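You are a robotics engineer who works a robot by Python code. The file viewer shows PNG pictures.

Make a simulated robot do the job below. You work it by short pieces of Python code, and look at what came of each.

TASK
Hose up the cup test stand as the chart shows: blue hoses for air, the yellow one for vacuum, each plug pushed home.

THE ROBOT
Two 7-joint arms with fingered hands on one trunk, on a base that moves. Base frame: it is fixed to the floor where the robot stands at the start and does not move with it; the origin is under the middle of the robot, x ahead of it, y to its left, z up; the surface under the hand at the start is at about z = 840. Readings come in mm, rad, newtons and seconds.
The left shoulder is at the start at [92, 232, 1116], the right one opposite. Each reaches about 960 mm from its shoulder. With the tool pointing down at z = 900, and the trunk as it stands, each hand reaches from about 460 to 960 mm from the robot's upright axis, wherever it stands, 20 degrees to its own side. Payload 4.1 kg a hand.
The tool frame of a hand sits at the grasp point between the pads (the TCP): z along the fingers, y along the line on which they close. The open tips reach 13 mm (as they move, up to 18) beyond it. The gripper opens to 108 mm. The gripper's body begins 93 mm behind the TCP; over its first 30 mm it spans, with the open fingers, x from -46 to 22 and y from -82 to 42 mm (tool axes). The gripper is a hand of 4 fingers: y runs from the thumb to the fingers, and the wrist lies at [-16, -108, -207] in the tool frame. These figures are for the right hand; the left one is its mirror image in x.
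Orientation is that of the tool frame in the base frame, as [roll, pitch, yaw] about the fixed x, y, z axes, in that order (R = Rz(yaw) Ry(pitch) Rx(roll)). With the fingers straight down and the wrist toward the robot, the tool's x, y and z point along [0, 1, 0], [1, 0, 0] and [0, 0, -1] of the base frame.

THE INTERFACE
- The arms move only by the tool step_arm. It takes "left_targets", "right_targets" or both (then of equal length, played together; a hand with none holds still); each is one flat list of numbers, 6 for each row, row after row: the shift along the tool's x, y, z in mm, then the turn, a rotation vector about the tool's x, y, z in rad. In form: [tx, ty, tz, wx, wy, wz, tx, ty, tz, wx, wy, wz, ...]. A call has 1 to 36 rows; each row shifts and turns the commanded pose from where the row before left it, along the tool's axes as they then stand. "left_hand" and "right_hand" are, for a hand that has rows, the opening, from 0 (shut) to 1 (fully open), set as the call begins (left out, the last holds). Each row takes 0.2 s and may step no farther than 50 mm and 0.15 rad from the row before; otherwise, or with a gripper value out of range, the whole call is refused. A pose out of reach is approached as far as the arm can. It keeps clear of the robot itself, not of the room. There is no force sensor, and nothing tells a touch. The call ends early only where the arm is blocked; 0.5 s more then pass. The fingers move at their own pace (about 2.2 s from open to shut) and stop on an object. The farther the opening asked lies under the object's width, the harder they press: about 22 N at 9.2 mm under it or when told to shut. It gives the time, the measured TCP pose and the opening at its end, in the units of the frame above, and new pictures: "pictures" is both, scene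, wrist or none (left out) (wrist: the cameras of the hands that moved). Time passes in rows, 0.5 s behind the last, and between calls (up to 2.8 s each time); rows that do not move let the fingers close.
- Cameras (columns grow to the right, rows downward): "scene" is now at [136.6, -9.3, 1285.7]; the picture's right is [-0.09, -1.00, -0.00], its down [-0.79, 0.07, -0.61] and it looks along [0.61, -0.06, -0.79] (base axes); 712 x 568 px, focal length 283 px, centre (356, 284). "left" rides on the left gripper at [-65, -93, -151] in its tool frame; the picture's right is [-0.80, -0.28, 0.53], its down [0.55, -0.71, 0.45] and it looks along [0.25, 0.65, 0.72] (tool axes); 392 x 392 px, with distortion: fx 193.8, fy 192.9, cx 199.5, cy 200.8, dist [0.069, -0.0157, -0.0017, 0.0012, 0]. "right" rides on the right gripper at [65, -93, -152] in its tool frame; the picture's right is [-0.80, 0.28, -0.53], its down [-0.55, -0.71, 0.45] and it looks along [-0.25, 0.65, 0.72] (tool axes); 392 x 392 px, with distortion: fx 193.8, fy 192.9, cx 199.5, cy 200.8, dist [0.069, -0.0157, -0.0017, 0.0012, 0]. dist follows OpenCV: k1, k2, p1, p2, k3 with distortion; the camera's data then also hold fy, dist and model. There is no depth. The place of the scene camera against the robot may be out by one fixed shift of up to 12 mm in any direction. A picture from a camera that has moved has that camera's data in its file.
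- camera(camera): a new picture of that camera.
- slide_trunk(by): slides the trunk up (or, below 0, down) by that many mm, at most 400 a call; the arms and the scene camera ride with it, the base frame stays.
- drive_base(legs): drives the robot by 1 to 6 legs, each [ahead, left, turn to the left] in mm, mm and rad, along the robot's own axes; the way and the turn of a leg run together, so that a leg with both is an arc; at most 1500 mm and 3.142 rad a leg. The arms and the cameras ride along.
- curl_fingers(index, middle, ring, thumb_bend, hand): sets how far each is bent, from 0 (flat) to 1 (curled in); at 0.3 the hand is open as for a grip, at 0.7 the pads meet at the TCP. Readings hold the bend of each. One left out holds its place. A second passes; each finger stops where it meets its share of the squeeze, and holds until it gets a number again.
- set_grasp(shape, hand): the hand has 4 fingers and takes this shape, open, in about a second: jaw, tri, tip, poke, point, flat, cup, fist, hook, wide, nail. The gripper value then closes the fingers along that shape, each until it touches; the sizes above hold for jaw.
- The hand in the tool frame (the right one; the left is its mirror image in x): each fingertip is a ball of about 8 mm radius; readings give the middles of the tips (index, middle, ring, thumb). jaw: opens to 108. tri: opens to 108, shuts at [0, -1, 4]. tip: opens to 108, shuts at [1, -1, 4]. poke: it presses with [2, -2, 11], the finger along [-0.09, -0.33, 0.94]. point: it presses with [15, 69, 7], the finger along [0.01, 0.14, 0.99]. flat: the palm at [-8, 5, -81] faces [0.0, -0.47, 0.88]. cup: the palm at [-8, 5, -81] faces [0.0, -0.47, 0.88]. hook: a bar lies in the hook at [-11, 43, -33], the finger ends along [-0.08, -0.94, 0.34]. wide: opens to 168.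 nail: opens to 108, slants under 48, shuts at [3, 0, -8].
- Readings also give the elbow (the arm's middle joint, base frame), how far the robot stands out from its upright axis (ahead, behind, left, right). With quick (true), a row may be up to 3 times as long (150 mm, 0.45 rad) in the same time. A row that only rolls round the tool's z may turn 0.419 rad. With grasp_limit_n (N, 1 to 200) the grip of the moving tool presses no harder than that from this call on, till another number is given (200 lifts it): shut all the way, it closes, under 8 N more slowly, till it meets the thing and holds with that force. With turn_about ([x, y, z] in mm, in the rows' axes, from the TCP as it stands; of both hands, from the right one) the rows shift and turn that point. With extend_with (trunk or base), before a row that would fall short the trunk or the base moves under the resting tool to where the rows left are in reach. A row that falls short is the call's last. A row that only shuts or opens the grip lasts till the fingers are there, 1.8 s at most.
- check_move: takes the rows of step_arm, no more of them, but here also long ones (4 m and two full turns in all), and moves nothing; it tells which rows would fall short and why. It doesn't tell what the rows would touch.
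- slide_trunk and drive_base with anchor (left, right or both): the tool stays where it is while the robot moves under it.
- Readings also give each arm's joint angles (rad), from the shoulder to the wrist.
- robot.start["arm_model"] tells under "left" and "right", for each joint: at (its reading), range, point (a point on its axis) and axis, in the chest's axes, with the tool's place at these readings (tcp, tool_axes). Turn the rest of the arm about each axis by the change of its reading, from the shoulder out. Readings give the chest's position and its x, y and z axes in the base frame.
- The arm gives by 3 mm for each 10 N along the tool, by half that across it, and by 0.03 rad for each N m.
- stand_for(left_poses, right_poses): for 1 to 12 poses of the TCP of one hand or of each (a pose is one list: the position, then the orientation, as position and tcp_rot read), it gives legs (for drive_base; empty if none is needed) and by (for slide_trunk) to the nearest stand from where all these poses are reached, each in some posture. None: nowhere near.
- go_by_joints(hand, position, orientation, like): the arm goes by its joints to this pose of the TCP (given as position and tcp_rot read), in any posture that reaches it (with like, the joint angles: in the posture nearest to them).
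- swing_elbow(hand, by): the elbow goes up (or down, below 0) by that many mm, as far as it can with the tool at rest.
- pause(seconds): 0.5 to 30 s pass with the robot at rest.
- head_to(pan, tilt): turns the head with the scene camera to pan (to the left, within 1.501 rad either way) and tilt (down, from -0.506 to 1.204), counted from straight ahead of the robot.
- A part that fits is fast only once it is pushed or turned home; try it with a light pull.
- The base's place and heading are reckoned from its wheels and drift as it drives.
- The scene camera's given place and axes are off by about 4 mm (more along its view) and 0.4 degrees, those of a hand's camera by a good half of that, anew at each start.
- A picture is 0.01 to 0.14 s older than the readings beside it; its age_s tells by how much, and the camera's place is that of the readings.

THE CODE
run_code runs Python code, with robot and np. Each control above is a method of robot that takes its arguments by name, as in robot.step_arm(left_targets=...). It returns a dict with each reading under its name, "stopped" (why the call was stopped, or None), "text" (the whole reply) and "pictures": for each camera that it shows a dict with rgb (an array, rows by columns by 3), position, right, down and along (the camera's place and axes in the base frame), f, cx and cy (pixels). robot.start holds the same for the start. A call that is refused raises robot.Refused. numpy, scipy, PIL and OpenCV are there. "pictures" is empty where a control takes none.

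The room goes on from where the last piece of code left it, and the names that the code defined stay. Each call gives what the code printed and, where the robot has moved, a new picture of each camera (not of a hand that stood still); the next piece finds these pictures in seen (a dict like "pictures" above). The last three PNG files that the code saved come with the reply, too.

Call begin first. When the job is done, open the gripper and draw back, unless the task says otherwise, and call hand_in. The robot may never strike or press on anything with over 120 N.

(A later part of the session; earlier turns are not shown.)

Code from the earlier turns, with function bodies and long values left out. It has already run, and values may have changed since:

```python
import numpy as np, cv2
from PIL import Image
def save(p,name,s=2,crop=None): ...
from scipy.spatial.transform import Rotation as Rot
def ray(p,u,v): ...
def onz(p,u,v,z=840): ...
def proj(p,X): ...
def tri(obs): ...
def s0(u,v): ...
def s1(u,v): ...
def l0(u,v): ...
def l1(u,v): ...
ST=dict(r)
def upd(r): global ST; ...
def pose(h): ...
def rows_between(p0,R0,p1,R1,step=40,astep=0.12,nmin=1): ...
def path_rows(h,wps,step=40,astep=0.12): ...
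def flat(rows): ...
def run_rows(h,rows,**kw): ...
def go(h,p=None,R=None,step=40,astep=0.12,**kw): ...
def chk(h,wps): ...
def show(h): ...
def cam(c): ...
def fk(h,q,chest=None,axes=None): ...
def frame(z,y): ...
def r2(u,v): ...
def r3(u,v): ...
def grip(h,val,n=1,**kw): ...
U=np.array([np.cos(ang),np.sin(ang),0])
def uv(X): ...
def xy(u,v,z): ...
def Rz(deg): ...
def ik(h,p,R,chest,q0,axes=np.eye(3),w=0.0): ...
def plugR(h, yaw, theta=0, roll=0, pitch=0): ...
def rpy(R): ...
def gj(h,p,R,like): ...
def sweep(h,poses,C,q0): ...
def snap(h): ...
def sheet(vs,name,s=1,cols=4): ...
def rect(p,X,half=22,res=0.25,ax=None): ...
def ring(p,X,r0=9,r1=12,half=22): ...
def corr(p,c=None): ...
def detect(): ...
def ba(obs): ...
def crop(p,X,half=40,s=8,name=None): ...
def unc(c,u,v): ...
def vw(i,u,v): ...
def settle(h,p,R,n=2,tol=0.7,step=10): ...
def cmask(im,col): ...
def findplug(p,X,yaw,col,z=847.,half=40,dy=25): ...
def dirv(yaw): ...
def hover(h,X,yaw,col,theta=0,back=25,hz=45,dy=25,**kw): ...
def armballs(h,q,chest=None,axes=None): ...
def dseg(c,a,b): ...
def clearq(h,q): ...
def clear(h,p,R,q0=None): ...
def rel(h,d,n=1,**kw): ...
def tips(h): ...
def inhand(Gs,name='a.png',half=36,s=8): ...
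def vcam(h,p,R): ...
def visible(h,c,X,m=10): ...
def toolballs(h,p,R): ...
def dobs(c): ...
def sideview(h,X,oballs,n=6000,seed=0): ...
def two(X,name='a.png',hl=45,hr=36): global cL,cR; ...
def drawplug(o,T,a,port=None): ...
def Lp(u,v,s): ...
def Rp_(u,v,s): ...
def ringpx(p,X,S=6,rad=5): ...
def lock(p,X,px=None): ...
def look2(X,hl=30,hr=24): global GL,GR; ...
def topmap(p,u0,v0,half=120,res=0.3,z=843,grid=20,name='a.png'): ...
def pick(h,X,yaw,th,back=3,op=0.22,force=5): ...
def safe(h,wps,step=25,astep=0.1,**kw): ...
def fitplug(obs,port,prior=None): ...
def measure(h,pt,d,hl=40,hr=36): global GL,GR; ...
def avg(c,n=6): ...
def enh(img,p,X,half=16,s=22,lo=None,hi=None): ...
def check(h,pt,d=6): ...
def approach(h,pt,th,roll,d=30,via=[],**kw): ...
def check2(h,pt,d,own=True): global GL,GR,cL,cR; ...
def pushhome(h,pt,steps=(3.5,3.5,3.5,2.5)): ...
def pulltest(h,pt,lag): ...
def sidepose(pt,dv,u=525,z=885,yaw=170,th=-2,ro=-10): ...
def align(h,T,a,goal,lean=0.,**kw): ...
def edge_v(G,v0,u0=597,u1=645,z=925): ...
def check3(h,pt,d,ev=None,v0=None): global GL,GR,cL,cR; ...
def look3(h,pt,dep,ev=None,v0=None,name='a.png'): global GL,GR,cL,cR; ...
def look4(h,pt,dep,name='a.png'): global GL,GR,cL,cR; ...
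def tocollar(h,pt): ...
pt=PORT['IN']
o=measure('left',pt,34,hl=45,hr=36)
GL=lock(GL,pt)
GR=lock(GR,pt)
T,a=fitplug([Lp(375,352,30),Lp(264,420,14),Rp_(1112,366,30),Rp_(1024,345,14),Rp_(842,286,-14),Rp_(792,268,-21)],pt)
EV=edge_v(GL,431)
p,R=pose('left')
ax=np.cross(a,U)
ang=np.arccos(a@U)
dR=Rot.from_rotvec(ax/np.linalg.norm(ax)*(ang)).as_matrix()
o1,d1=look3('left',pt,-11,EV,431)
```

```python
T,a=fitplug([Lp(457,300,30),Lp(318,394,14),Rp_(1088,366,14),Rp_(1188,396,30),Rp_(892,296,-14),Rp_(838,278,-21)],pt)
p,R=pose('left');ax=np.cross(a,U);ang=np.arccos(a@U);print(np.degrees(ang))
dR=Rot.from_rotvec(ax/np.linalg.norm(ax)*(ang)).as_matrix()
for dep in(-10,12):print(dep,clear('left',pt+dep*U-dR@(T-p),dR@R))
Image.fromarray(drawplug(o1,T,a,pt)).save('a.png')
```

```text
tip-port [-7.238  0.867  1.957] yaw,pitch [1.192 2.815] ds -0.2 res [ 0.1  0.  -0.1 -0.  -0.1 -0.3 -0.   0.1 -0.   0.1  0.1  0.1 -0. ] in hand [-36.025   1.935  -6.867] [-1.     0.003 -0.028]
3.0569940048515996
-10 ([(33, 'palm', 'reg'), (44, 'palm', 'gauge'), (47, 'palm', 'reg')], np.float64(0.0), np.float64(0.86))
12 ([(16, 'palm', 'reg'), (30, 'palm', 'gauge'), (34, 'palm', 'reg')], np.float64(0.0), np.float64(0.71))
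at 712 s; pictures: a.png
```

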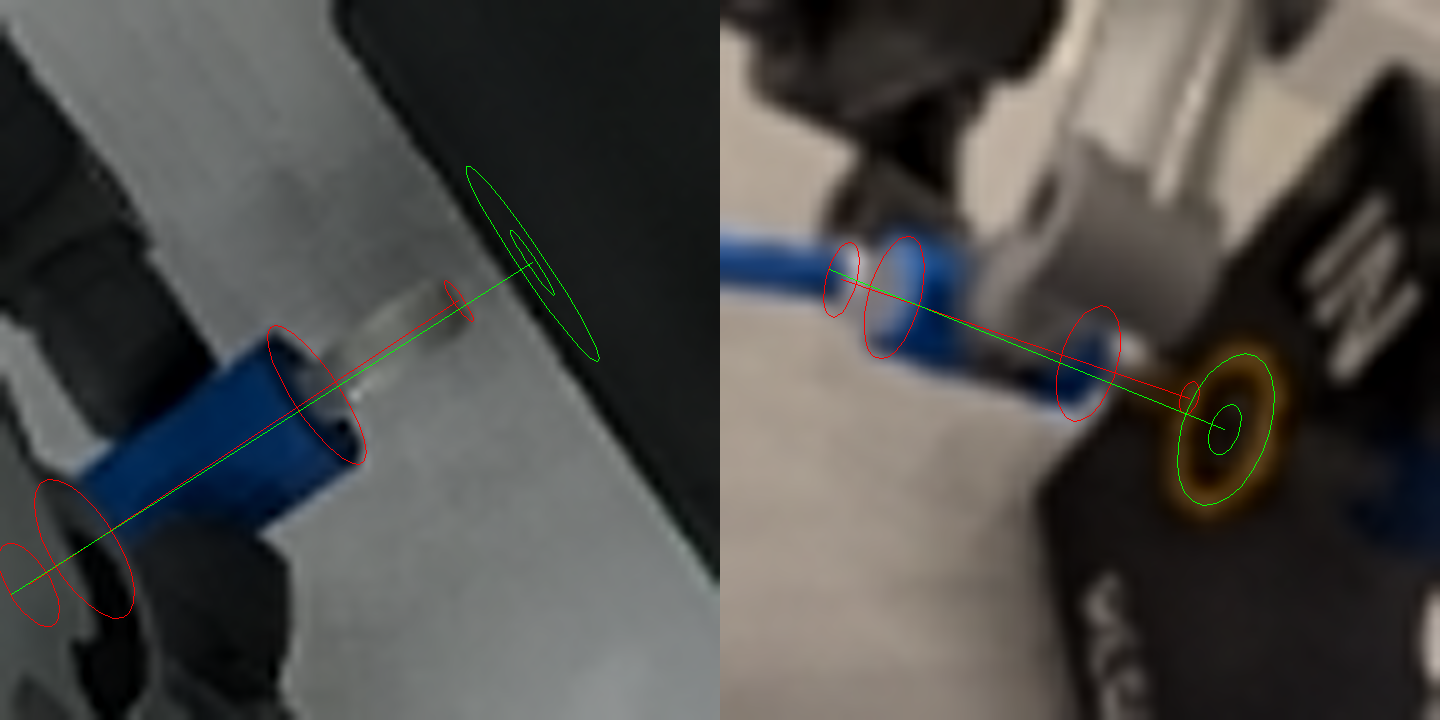

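```python
align('left',T,a,pt-3.5*U+[0,0,-0.5],lean=0);upd(robot.pause(seconds=0.5));print(tips('left'),clearq('left',ST['left_joint angles']))
o=check3('left',pt,3.5,EV,431)
```

```text
[544.997 397.207 881.2  ] gap 10.7 idx [-2.2, 12.8, -7.6] mid [9.9, -3.4, -58.9] th [-1.8, -13.5, -9.1] [(30, 'palm', 'reg'), (42, 'palm', 'gauge'), (47, 'palm', 'reg')]
edge shift 1.73
lock shift px [0.833 0.5  ] 0.89
at 714 s; pictures: scene, left, a.png
```

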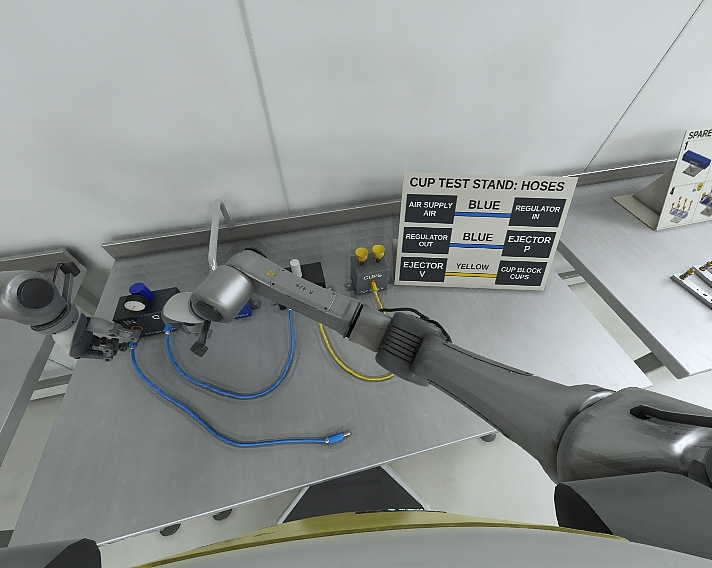

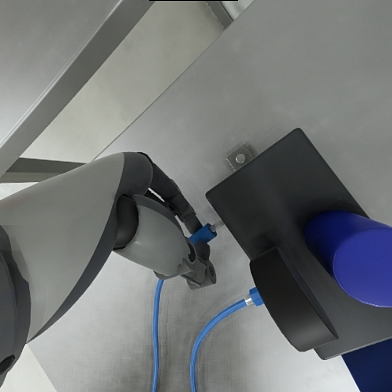

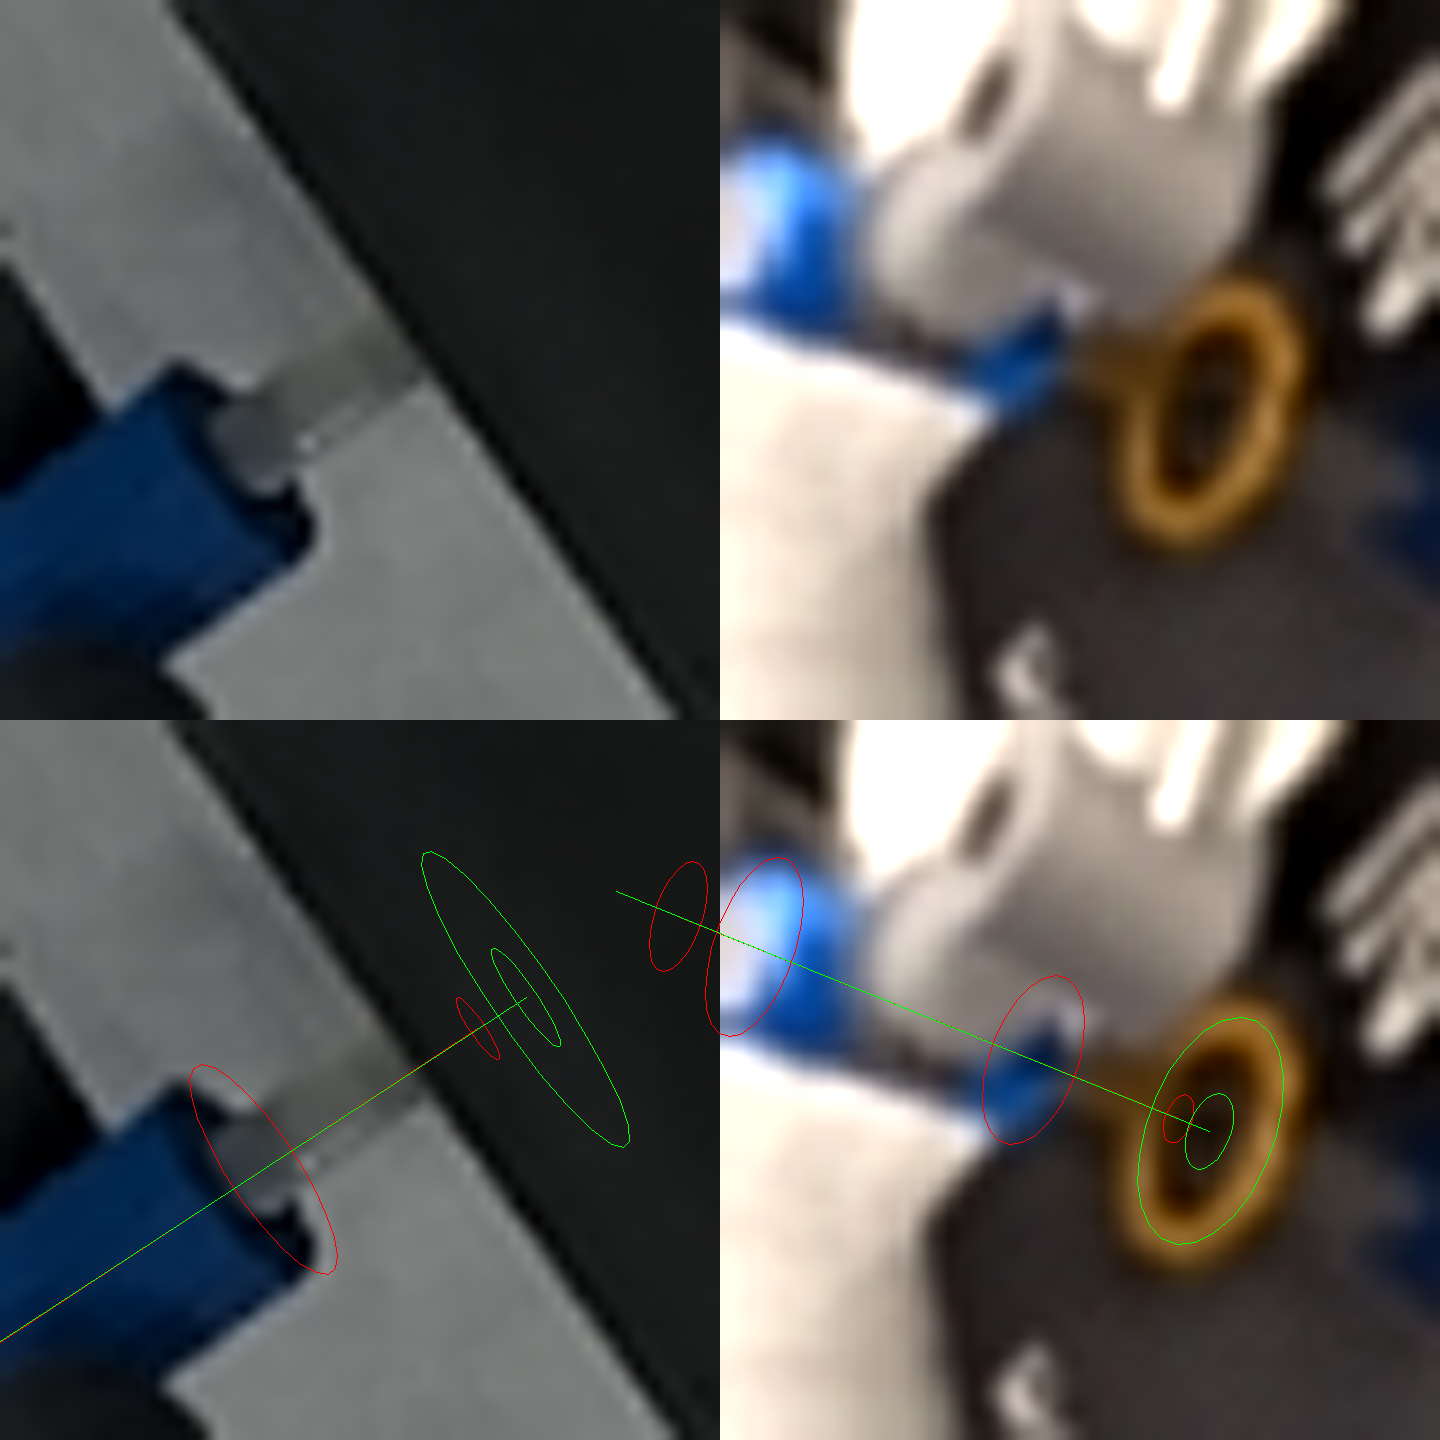

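```python
rel('left',xy(2,-0.3,-1.1),n=2);rel('left',xy(5.5,0,0),n=5);o1,d1=look3('left',pt,3,EV,431);print(tips('left'))
rel('left',xy(2.5,0.2,0.4),n=3);o2,d2=look3('left',pt,5.5,EV,431);print(tips('left'))
Image.fromarray(np.vstack([d1,d2])).save('a.png')
```

```text
lock shift px [1.    0.833] 0.68
[552.163 396.44  879.3  ] gap 10.7 idx [-2.2, 12.8, -7.6] mid [9.9, -3.4, -58.9] th [-1.8, -13.5, -9.1]
lock shift px [1. 1.] 0.6
[555.174 396.293 881.   ] gap 10.6 idx [-2.2, 12.8, -7.6] mid [9.9, -3.4, -58.9] th [-1.8, -13.5, -9.1]
at 717 s; pictures: scene, left, a.png
```

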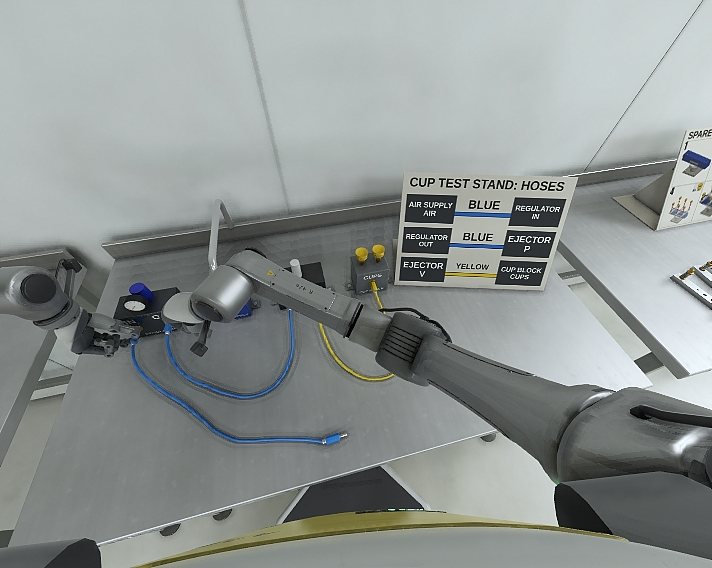

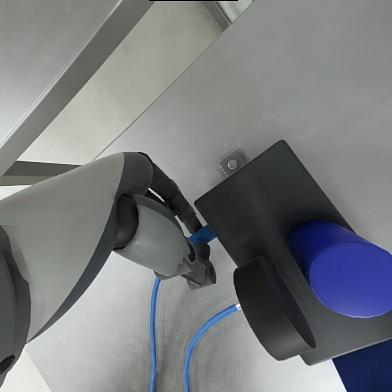

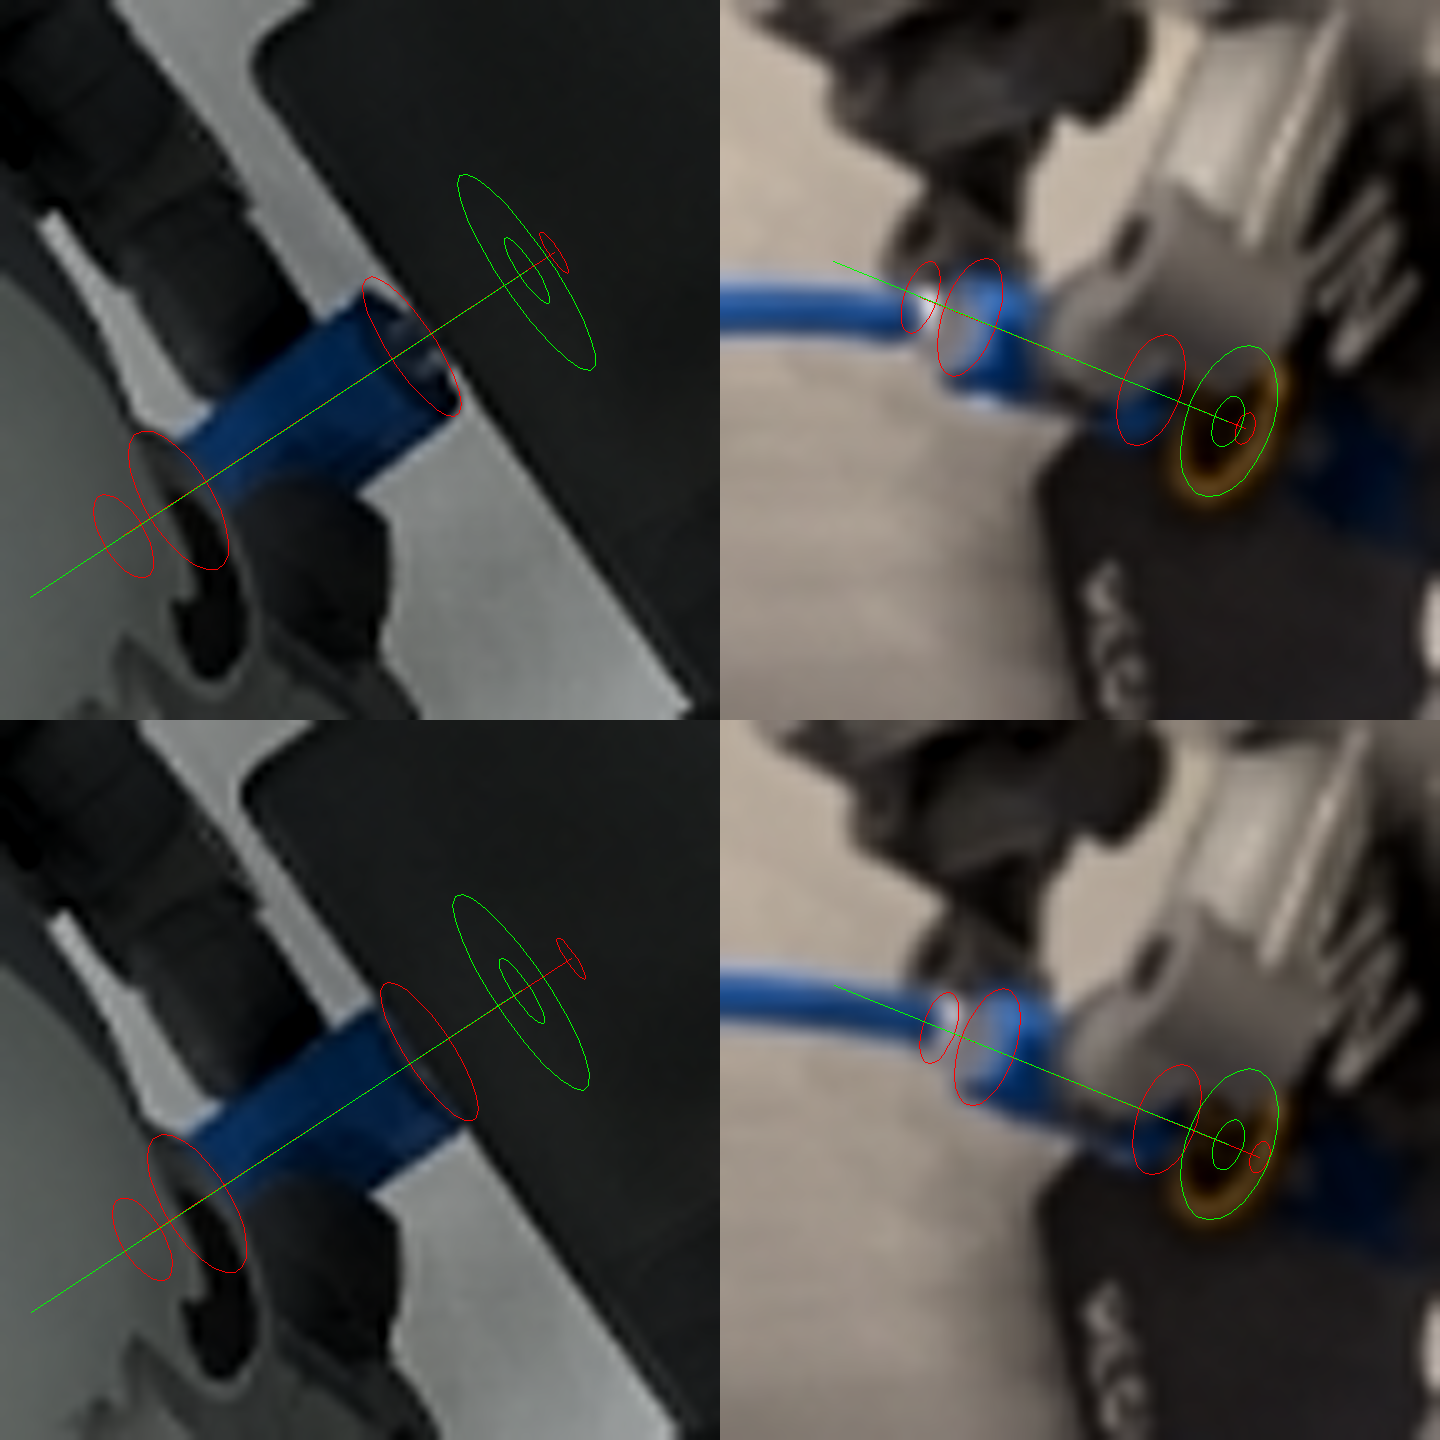

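```python
rel('left',xy(3.5,0.3,0.4),n=3);o1,d1=look3('left',pt,9,EV,431);print(tips('left'))
rel('left',xy(3.5,0,0),n=3);o2,d2=look3('left',pt,11.5,EV,431);print(tips('left'),clearq('left',ST['left_joint angles']))
Image.fromarray(np.vstack([d1,d2])).save('a.png')
```

```text
lock shift px [0.667 0.833] 0.44
[557.418 397.778 881.   ] gap 10.0 idx [-1.7, 12.6, -7.2] mid [8.7, -1.7, -61.8] th [-1.2, -13.4, -8.5]
lock shift px [0.5   1.167] 0.4
[560.37  397.235 880.8  ] gap 10.1 idx [-3.6, 12.0, -6.7] mid [9.6, -2.0, -62.8] th [-1.3, -12.4, -9.5] [(18, 'palm', 'reg'), (32, 'palm', 'gauge'), (37, 'palm', 'reg')]
at 719 s; pictures: scene, left, a.png
```

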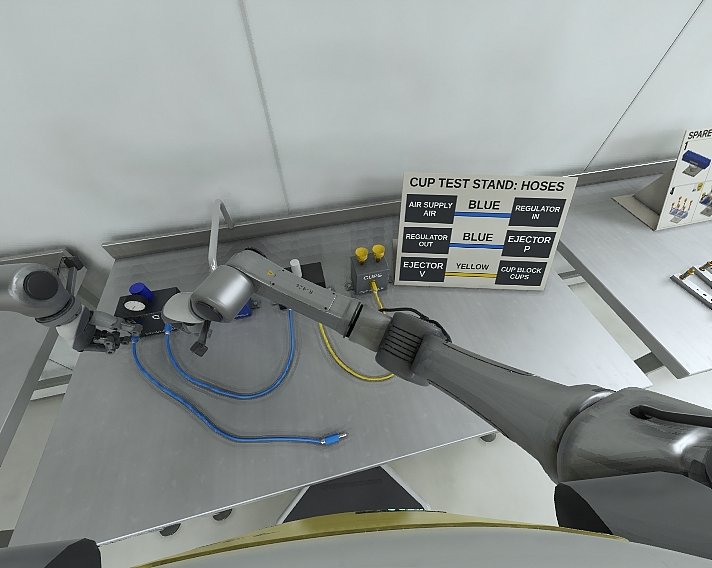

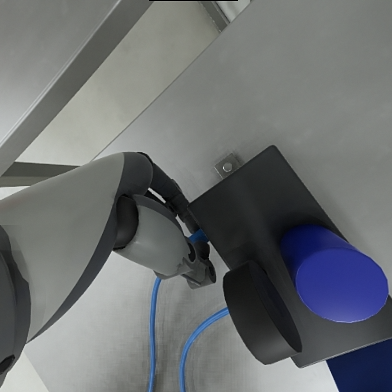

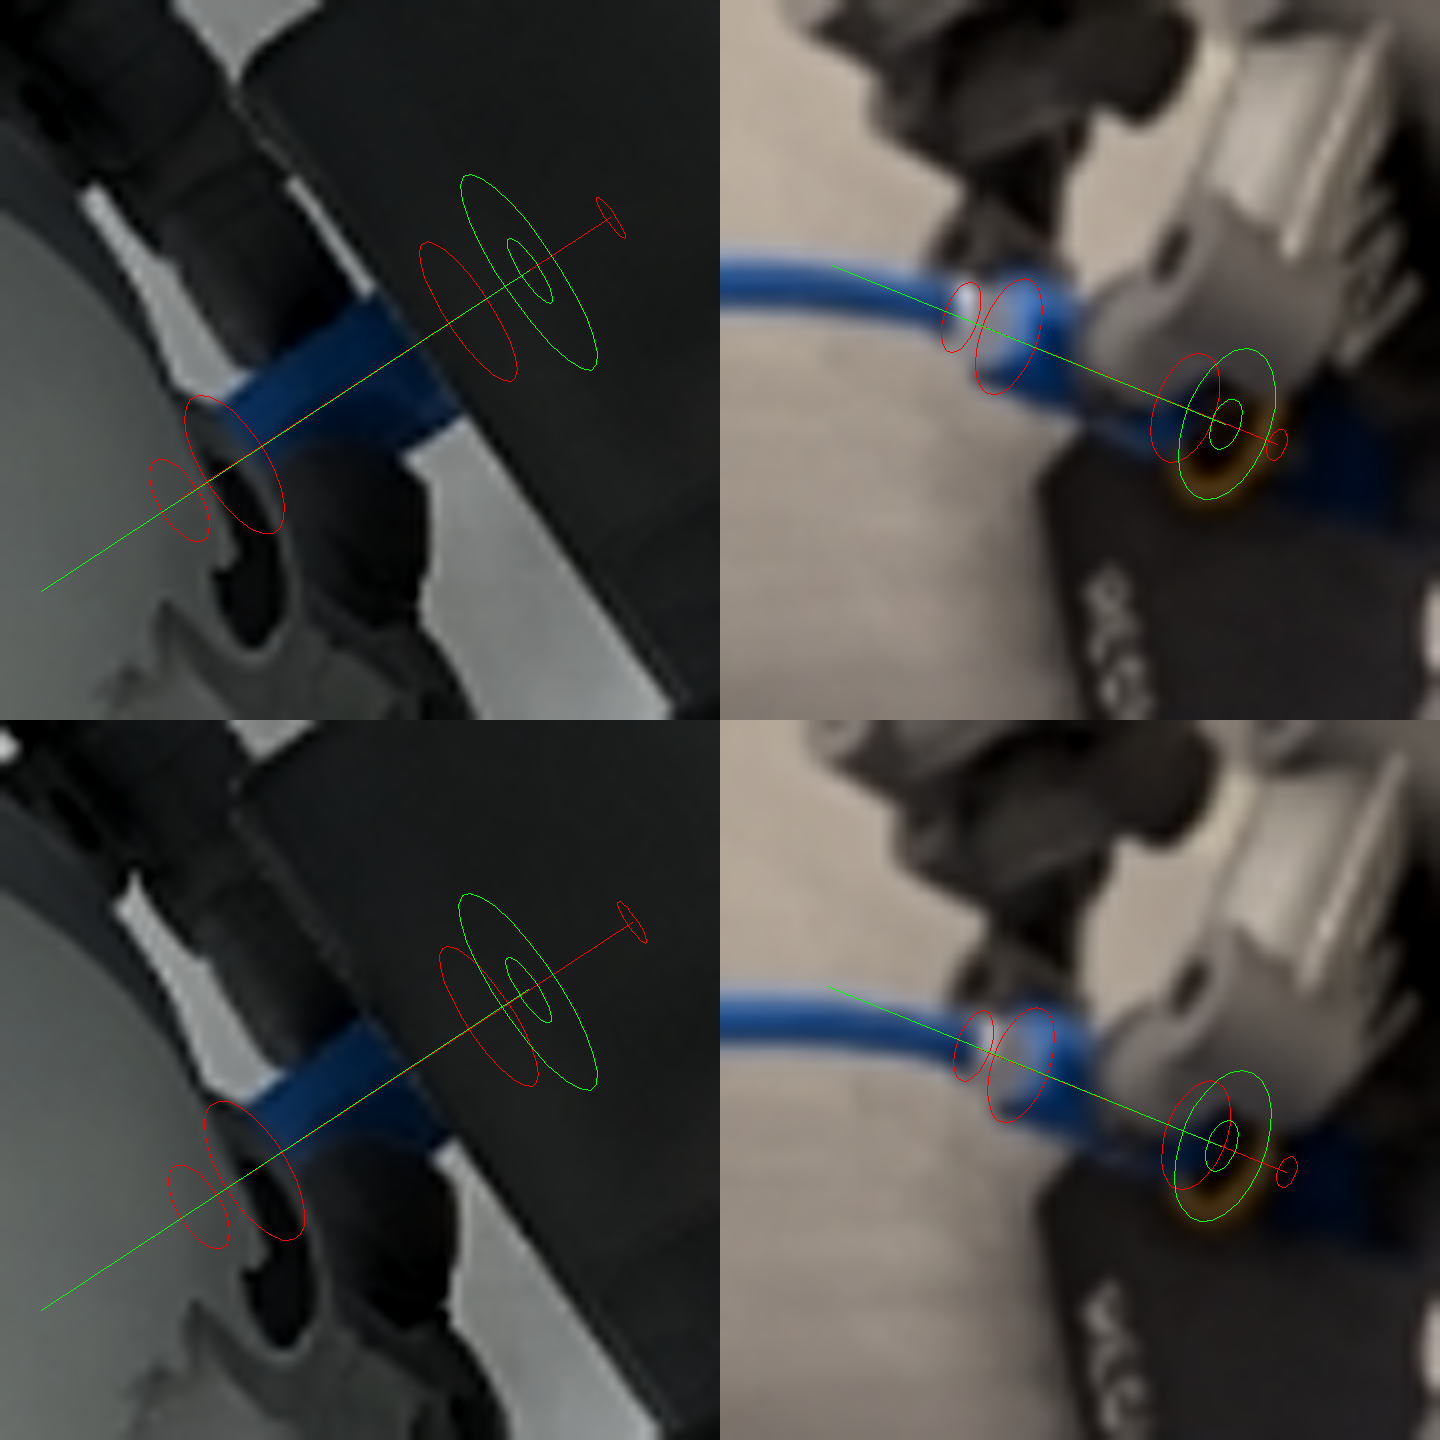

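```python
rel('left',xy(1.2,0,0),n=2)
o1,d1=tocollar('left',pt);Image.fromarray(np.vstack([o1,d1])).save('a.png')
```

```text
to collar [-19.608   1.256  -0.714]
[543.153 396.371 880.8  ] gap 21.7 idx [-1.9, 18.9, -7.4] mid [8.3, -4.3, -50.6] th [0.2, -18.3, -9.8] err [-0.378  0.708 -1.414]
lock shift px [0.667 0.5  ] 0.63
at 723 s; pictures: scene, left, a.png
```

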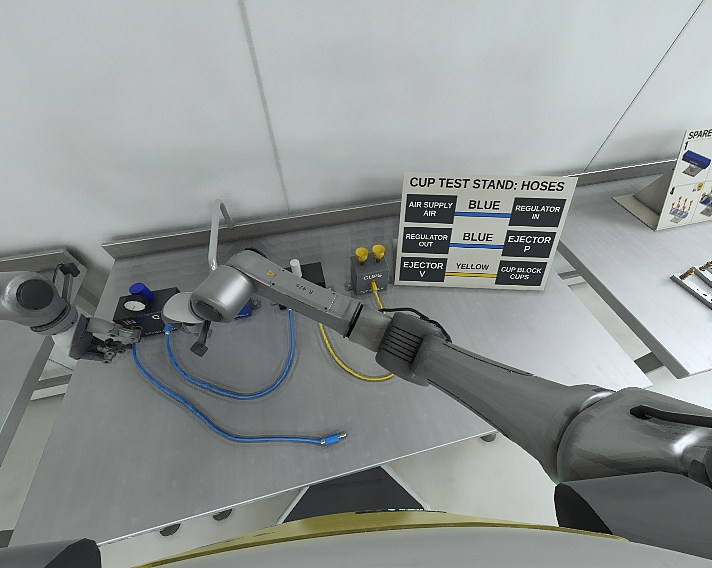

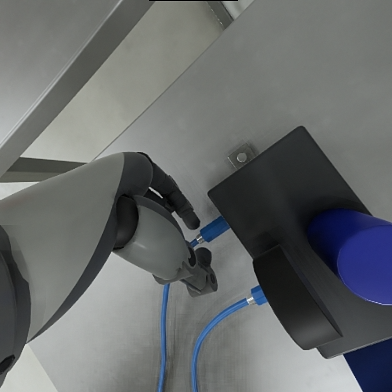

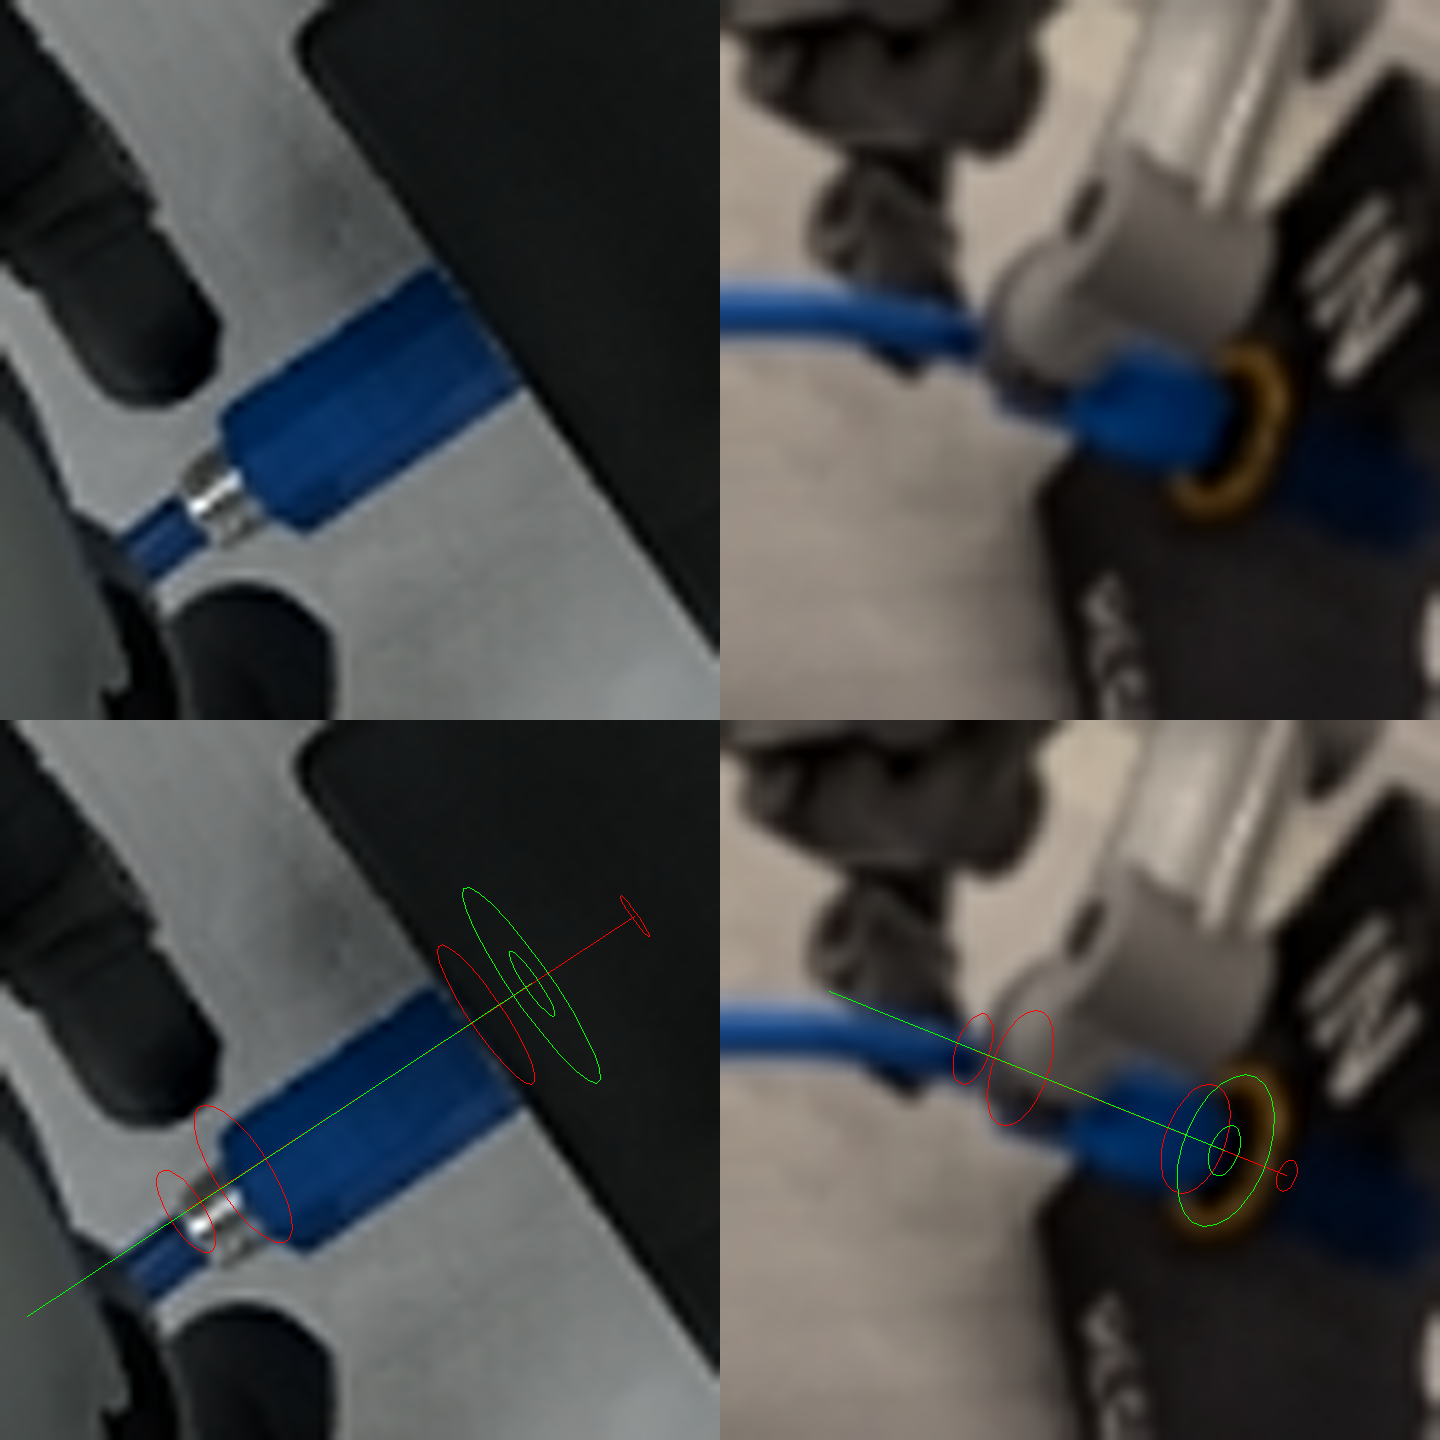

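```python
rel('left',xy(-0.3,0,-0.8),n=1);print(tips('left'))
pushhome('left',pt)
```

```text
[542.495 397.379 879.3  ] gap 21.7 idx [-1.9, 18.9, -7.4] mid [8.3, -4.3, -50.6] th [0.2, -18.3, -9.8]
[542.015 397.552 879.6  ] gap 0.1 idx [-3.1, 10.4, -6.1] mid [9.4, -4.2, -56.6] th [-1.3, -8.5, -8.0]
cmd 3.5 moved 0.8 [542.807 397.434 879.2  ] gap 0.1 idx [-3.1, 10.4, -6.1] mid [8.8, -3.1, -56.2] th [-1.3, -8.5, -8.0]
cmd 7.0 moved 1.1 [543.163 397.785 879.6  ] gap 0.1 idx [-2.5, 9.4, -7.0] mid [9.2, -3.2, -56.0] th [-1.3, -8.5, -8.0]
cmd 10.5 moved 3.3 [545.309 397.262 880.7  ] gap 0.2 idx [-2.5, 9.4, -7.0] mid [10.0, -3.3, -56.8] th [-1.3, -8.5, -8.0]
cmd 13.0 moved 3.4 [545.446 398.859 879.9  ] gap 1.3 idx [-2.5, 9.4, -7.0] mid [8.7, -5.0, -57.5] th [-2.8, -10.6, -8.0]
at 729 s; pictures: scene, left, a.png
```

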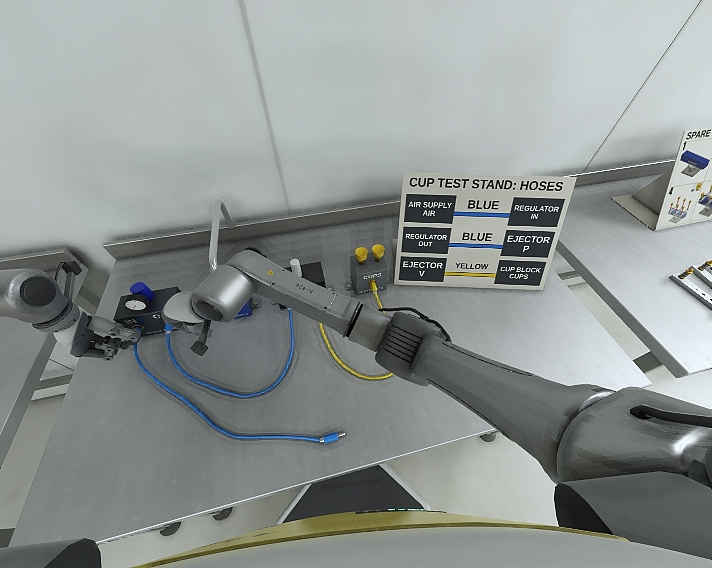

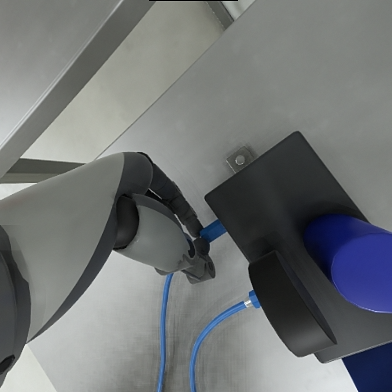

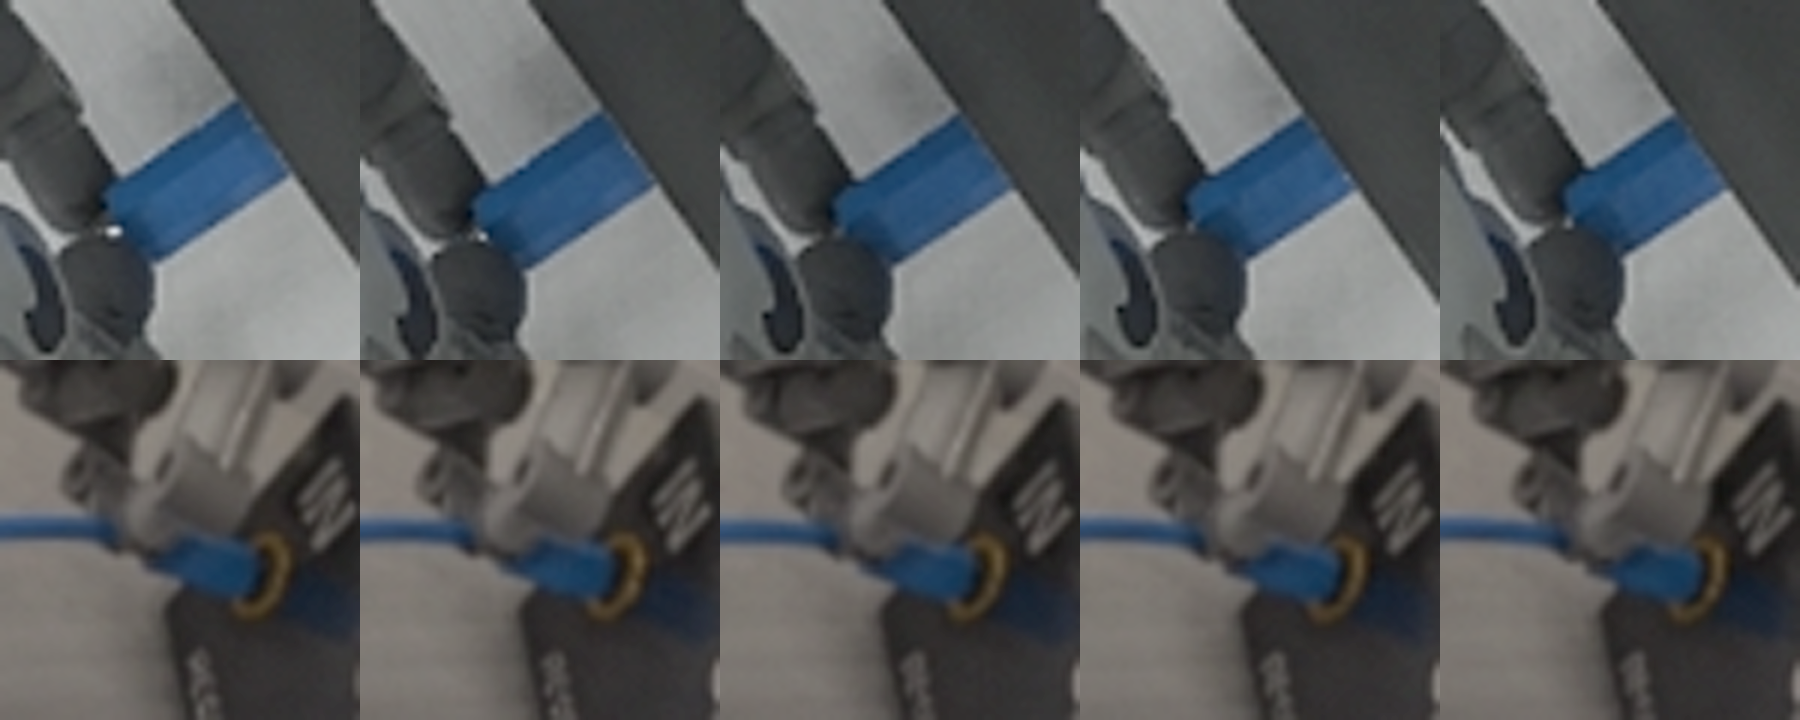

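```python
rel('left',xy(2,0,0),n=2);print(tips('left'));o1,d1=look3('left',pt,17,EV,431);Image.fromarray(np.vstack([o1,d1])).save('a.png')
```

```text
[550.733 398.372 882.   ] gap 0.0 idx [-2.5, 9.4, -7.0] mid [8.7, -5.0, -57.5] th [-2.0, -8.6, -8.0]
lock shift px [1.167 1.167] 0.5
at 730 s; pictures: scene, left, a.png
```

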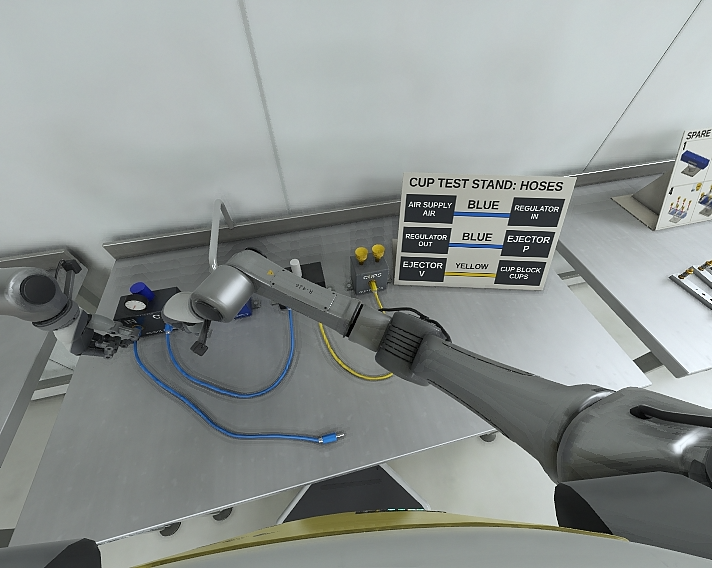

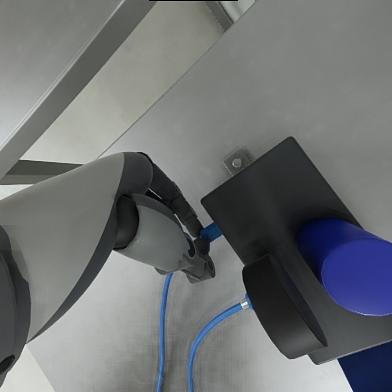

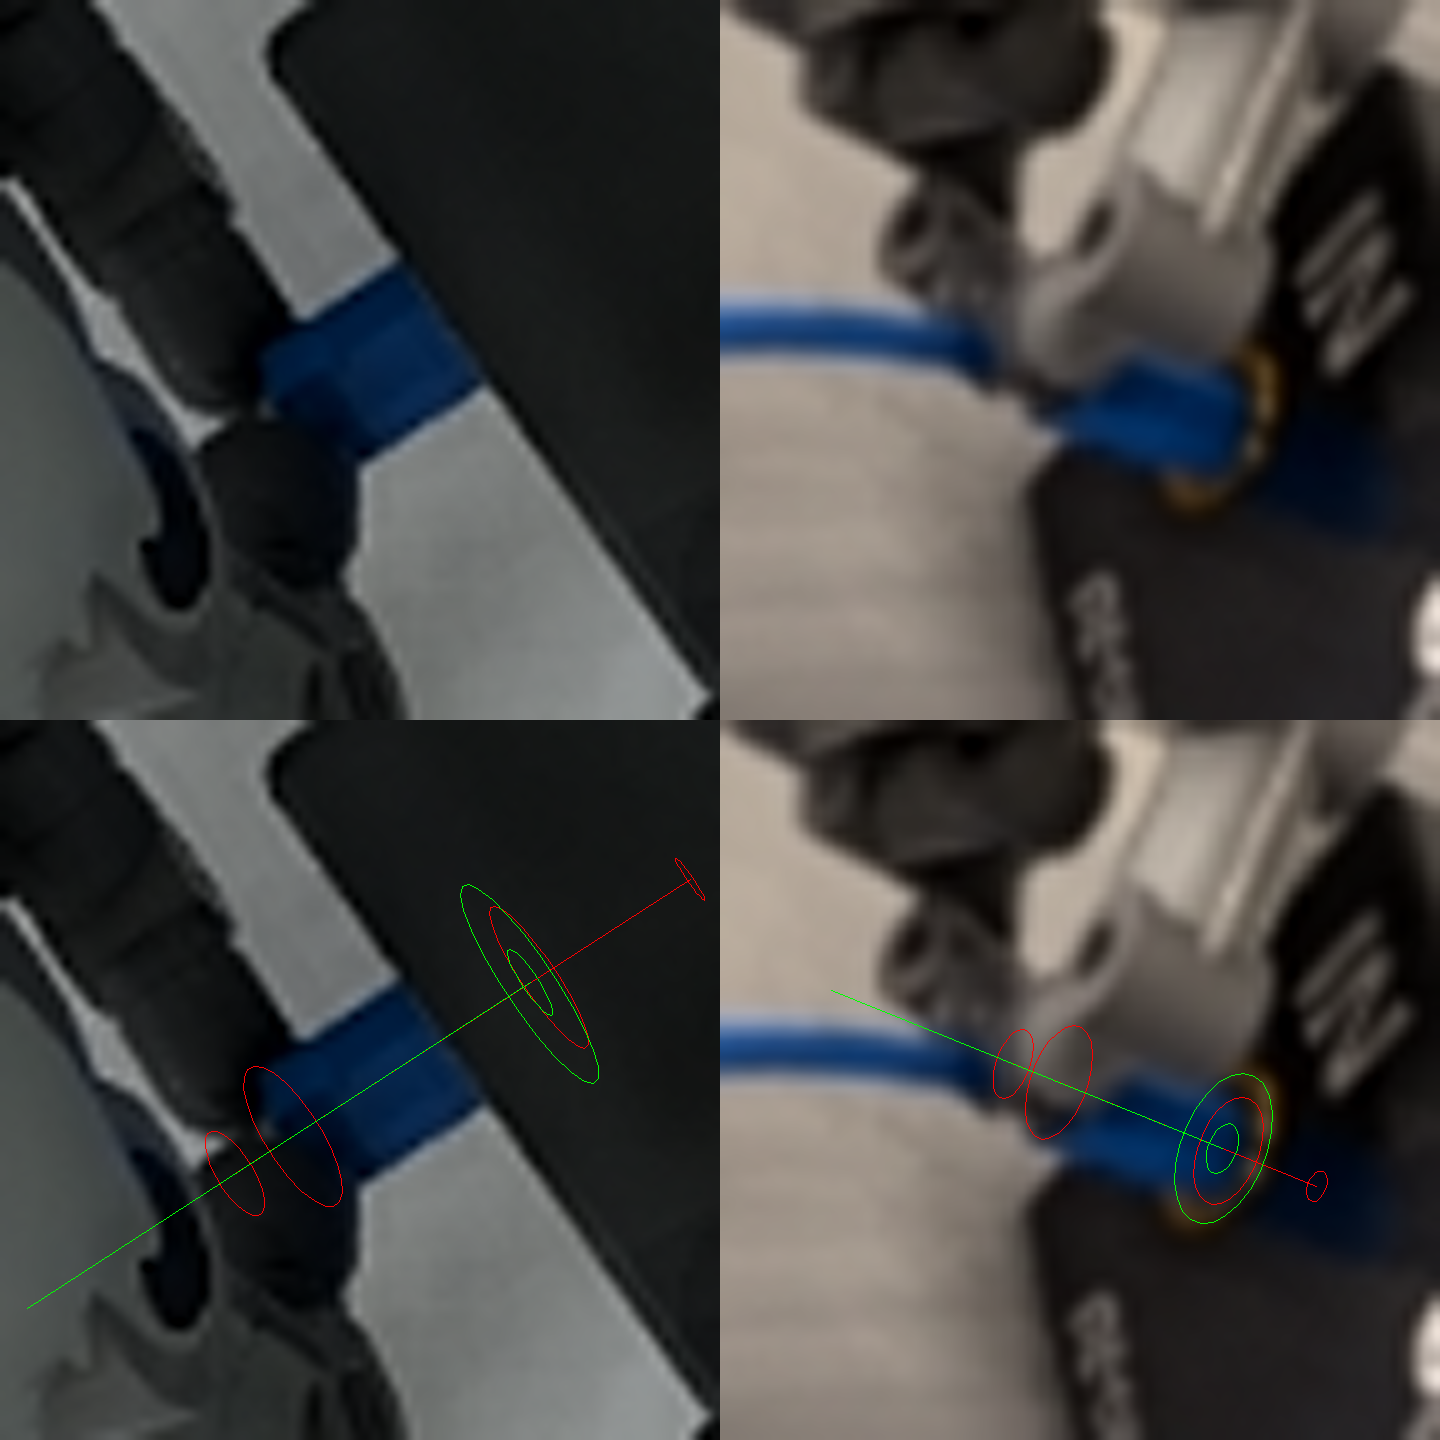

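```python
pulltest('left',pt,6.5)
```

```text
[549.624 399.751 881.7  ] gap 0.0 idx [-2.5, 9.4, -7.0] mid [9.5, -3.3, -58.9] th [-2.0, -8.6, -8.0]
[549.438 397.15  880.8  ] gap 0.0 idx [-2.5, 9.4, -7.0] mid [8.8, -3.1, -59.4] th [-2.1, -8.2, -8.4]
[532.625 397.641 880.6  ] gap 28.1 idx [-1.0, 22.2, -8.1] mid [8.6, -4.8, -51.2] th [-0.2, -22.1, -8.4]
at 735 s; pictures: scene, left, a.png
```

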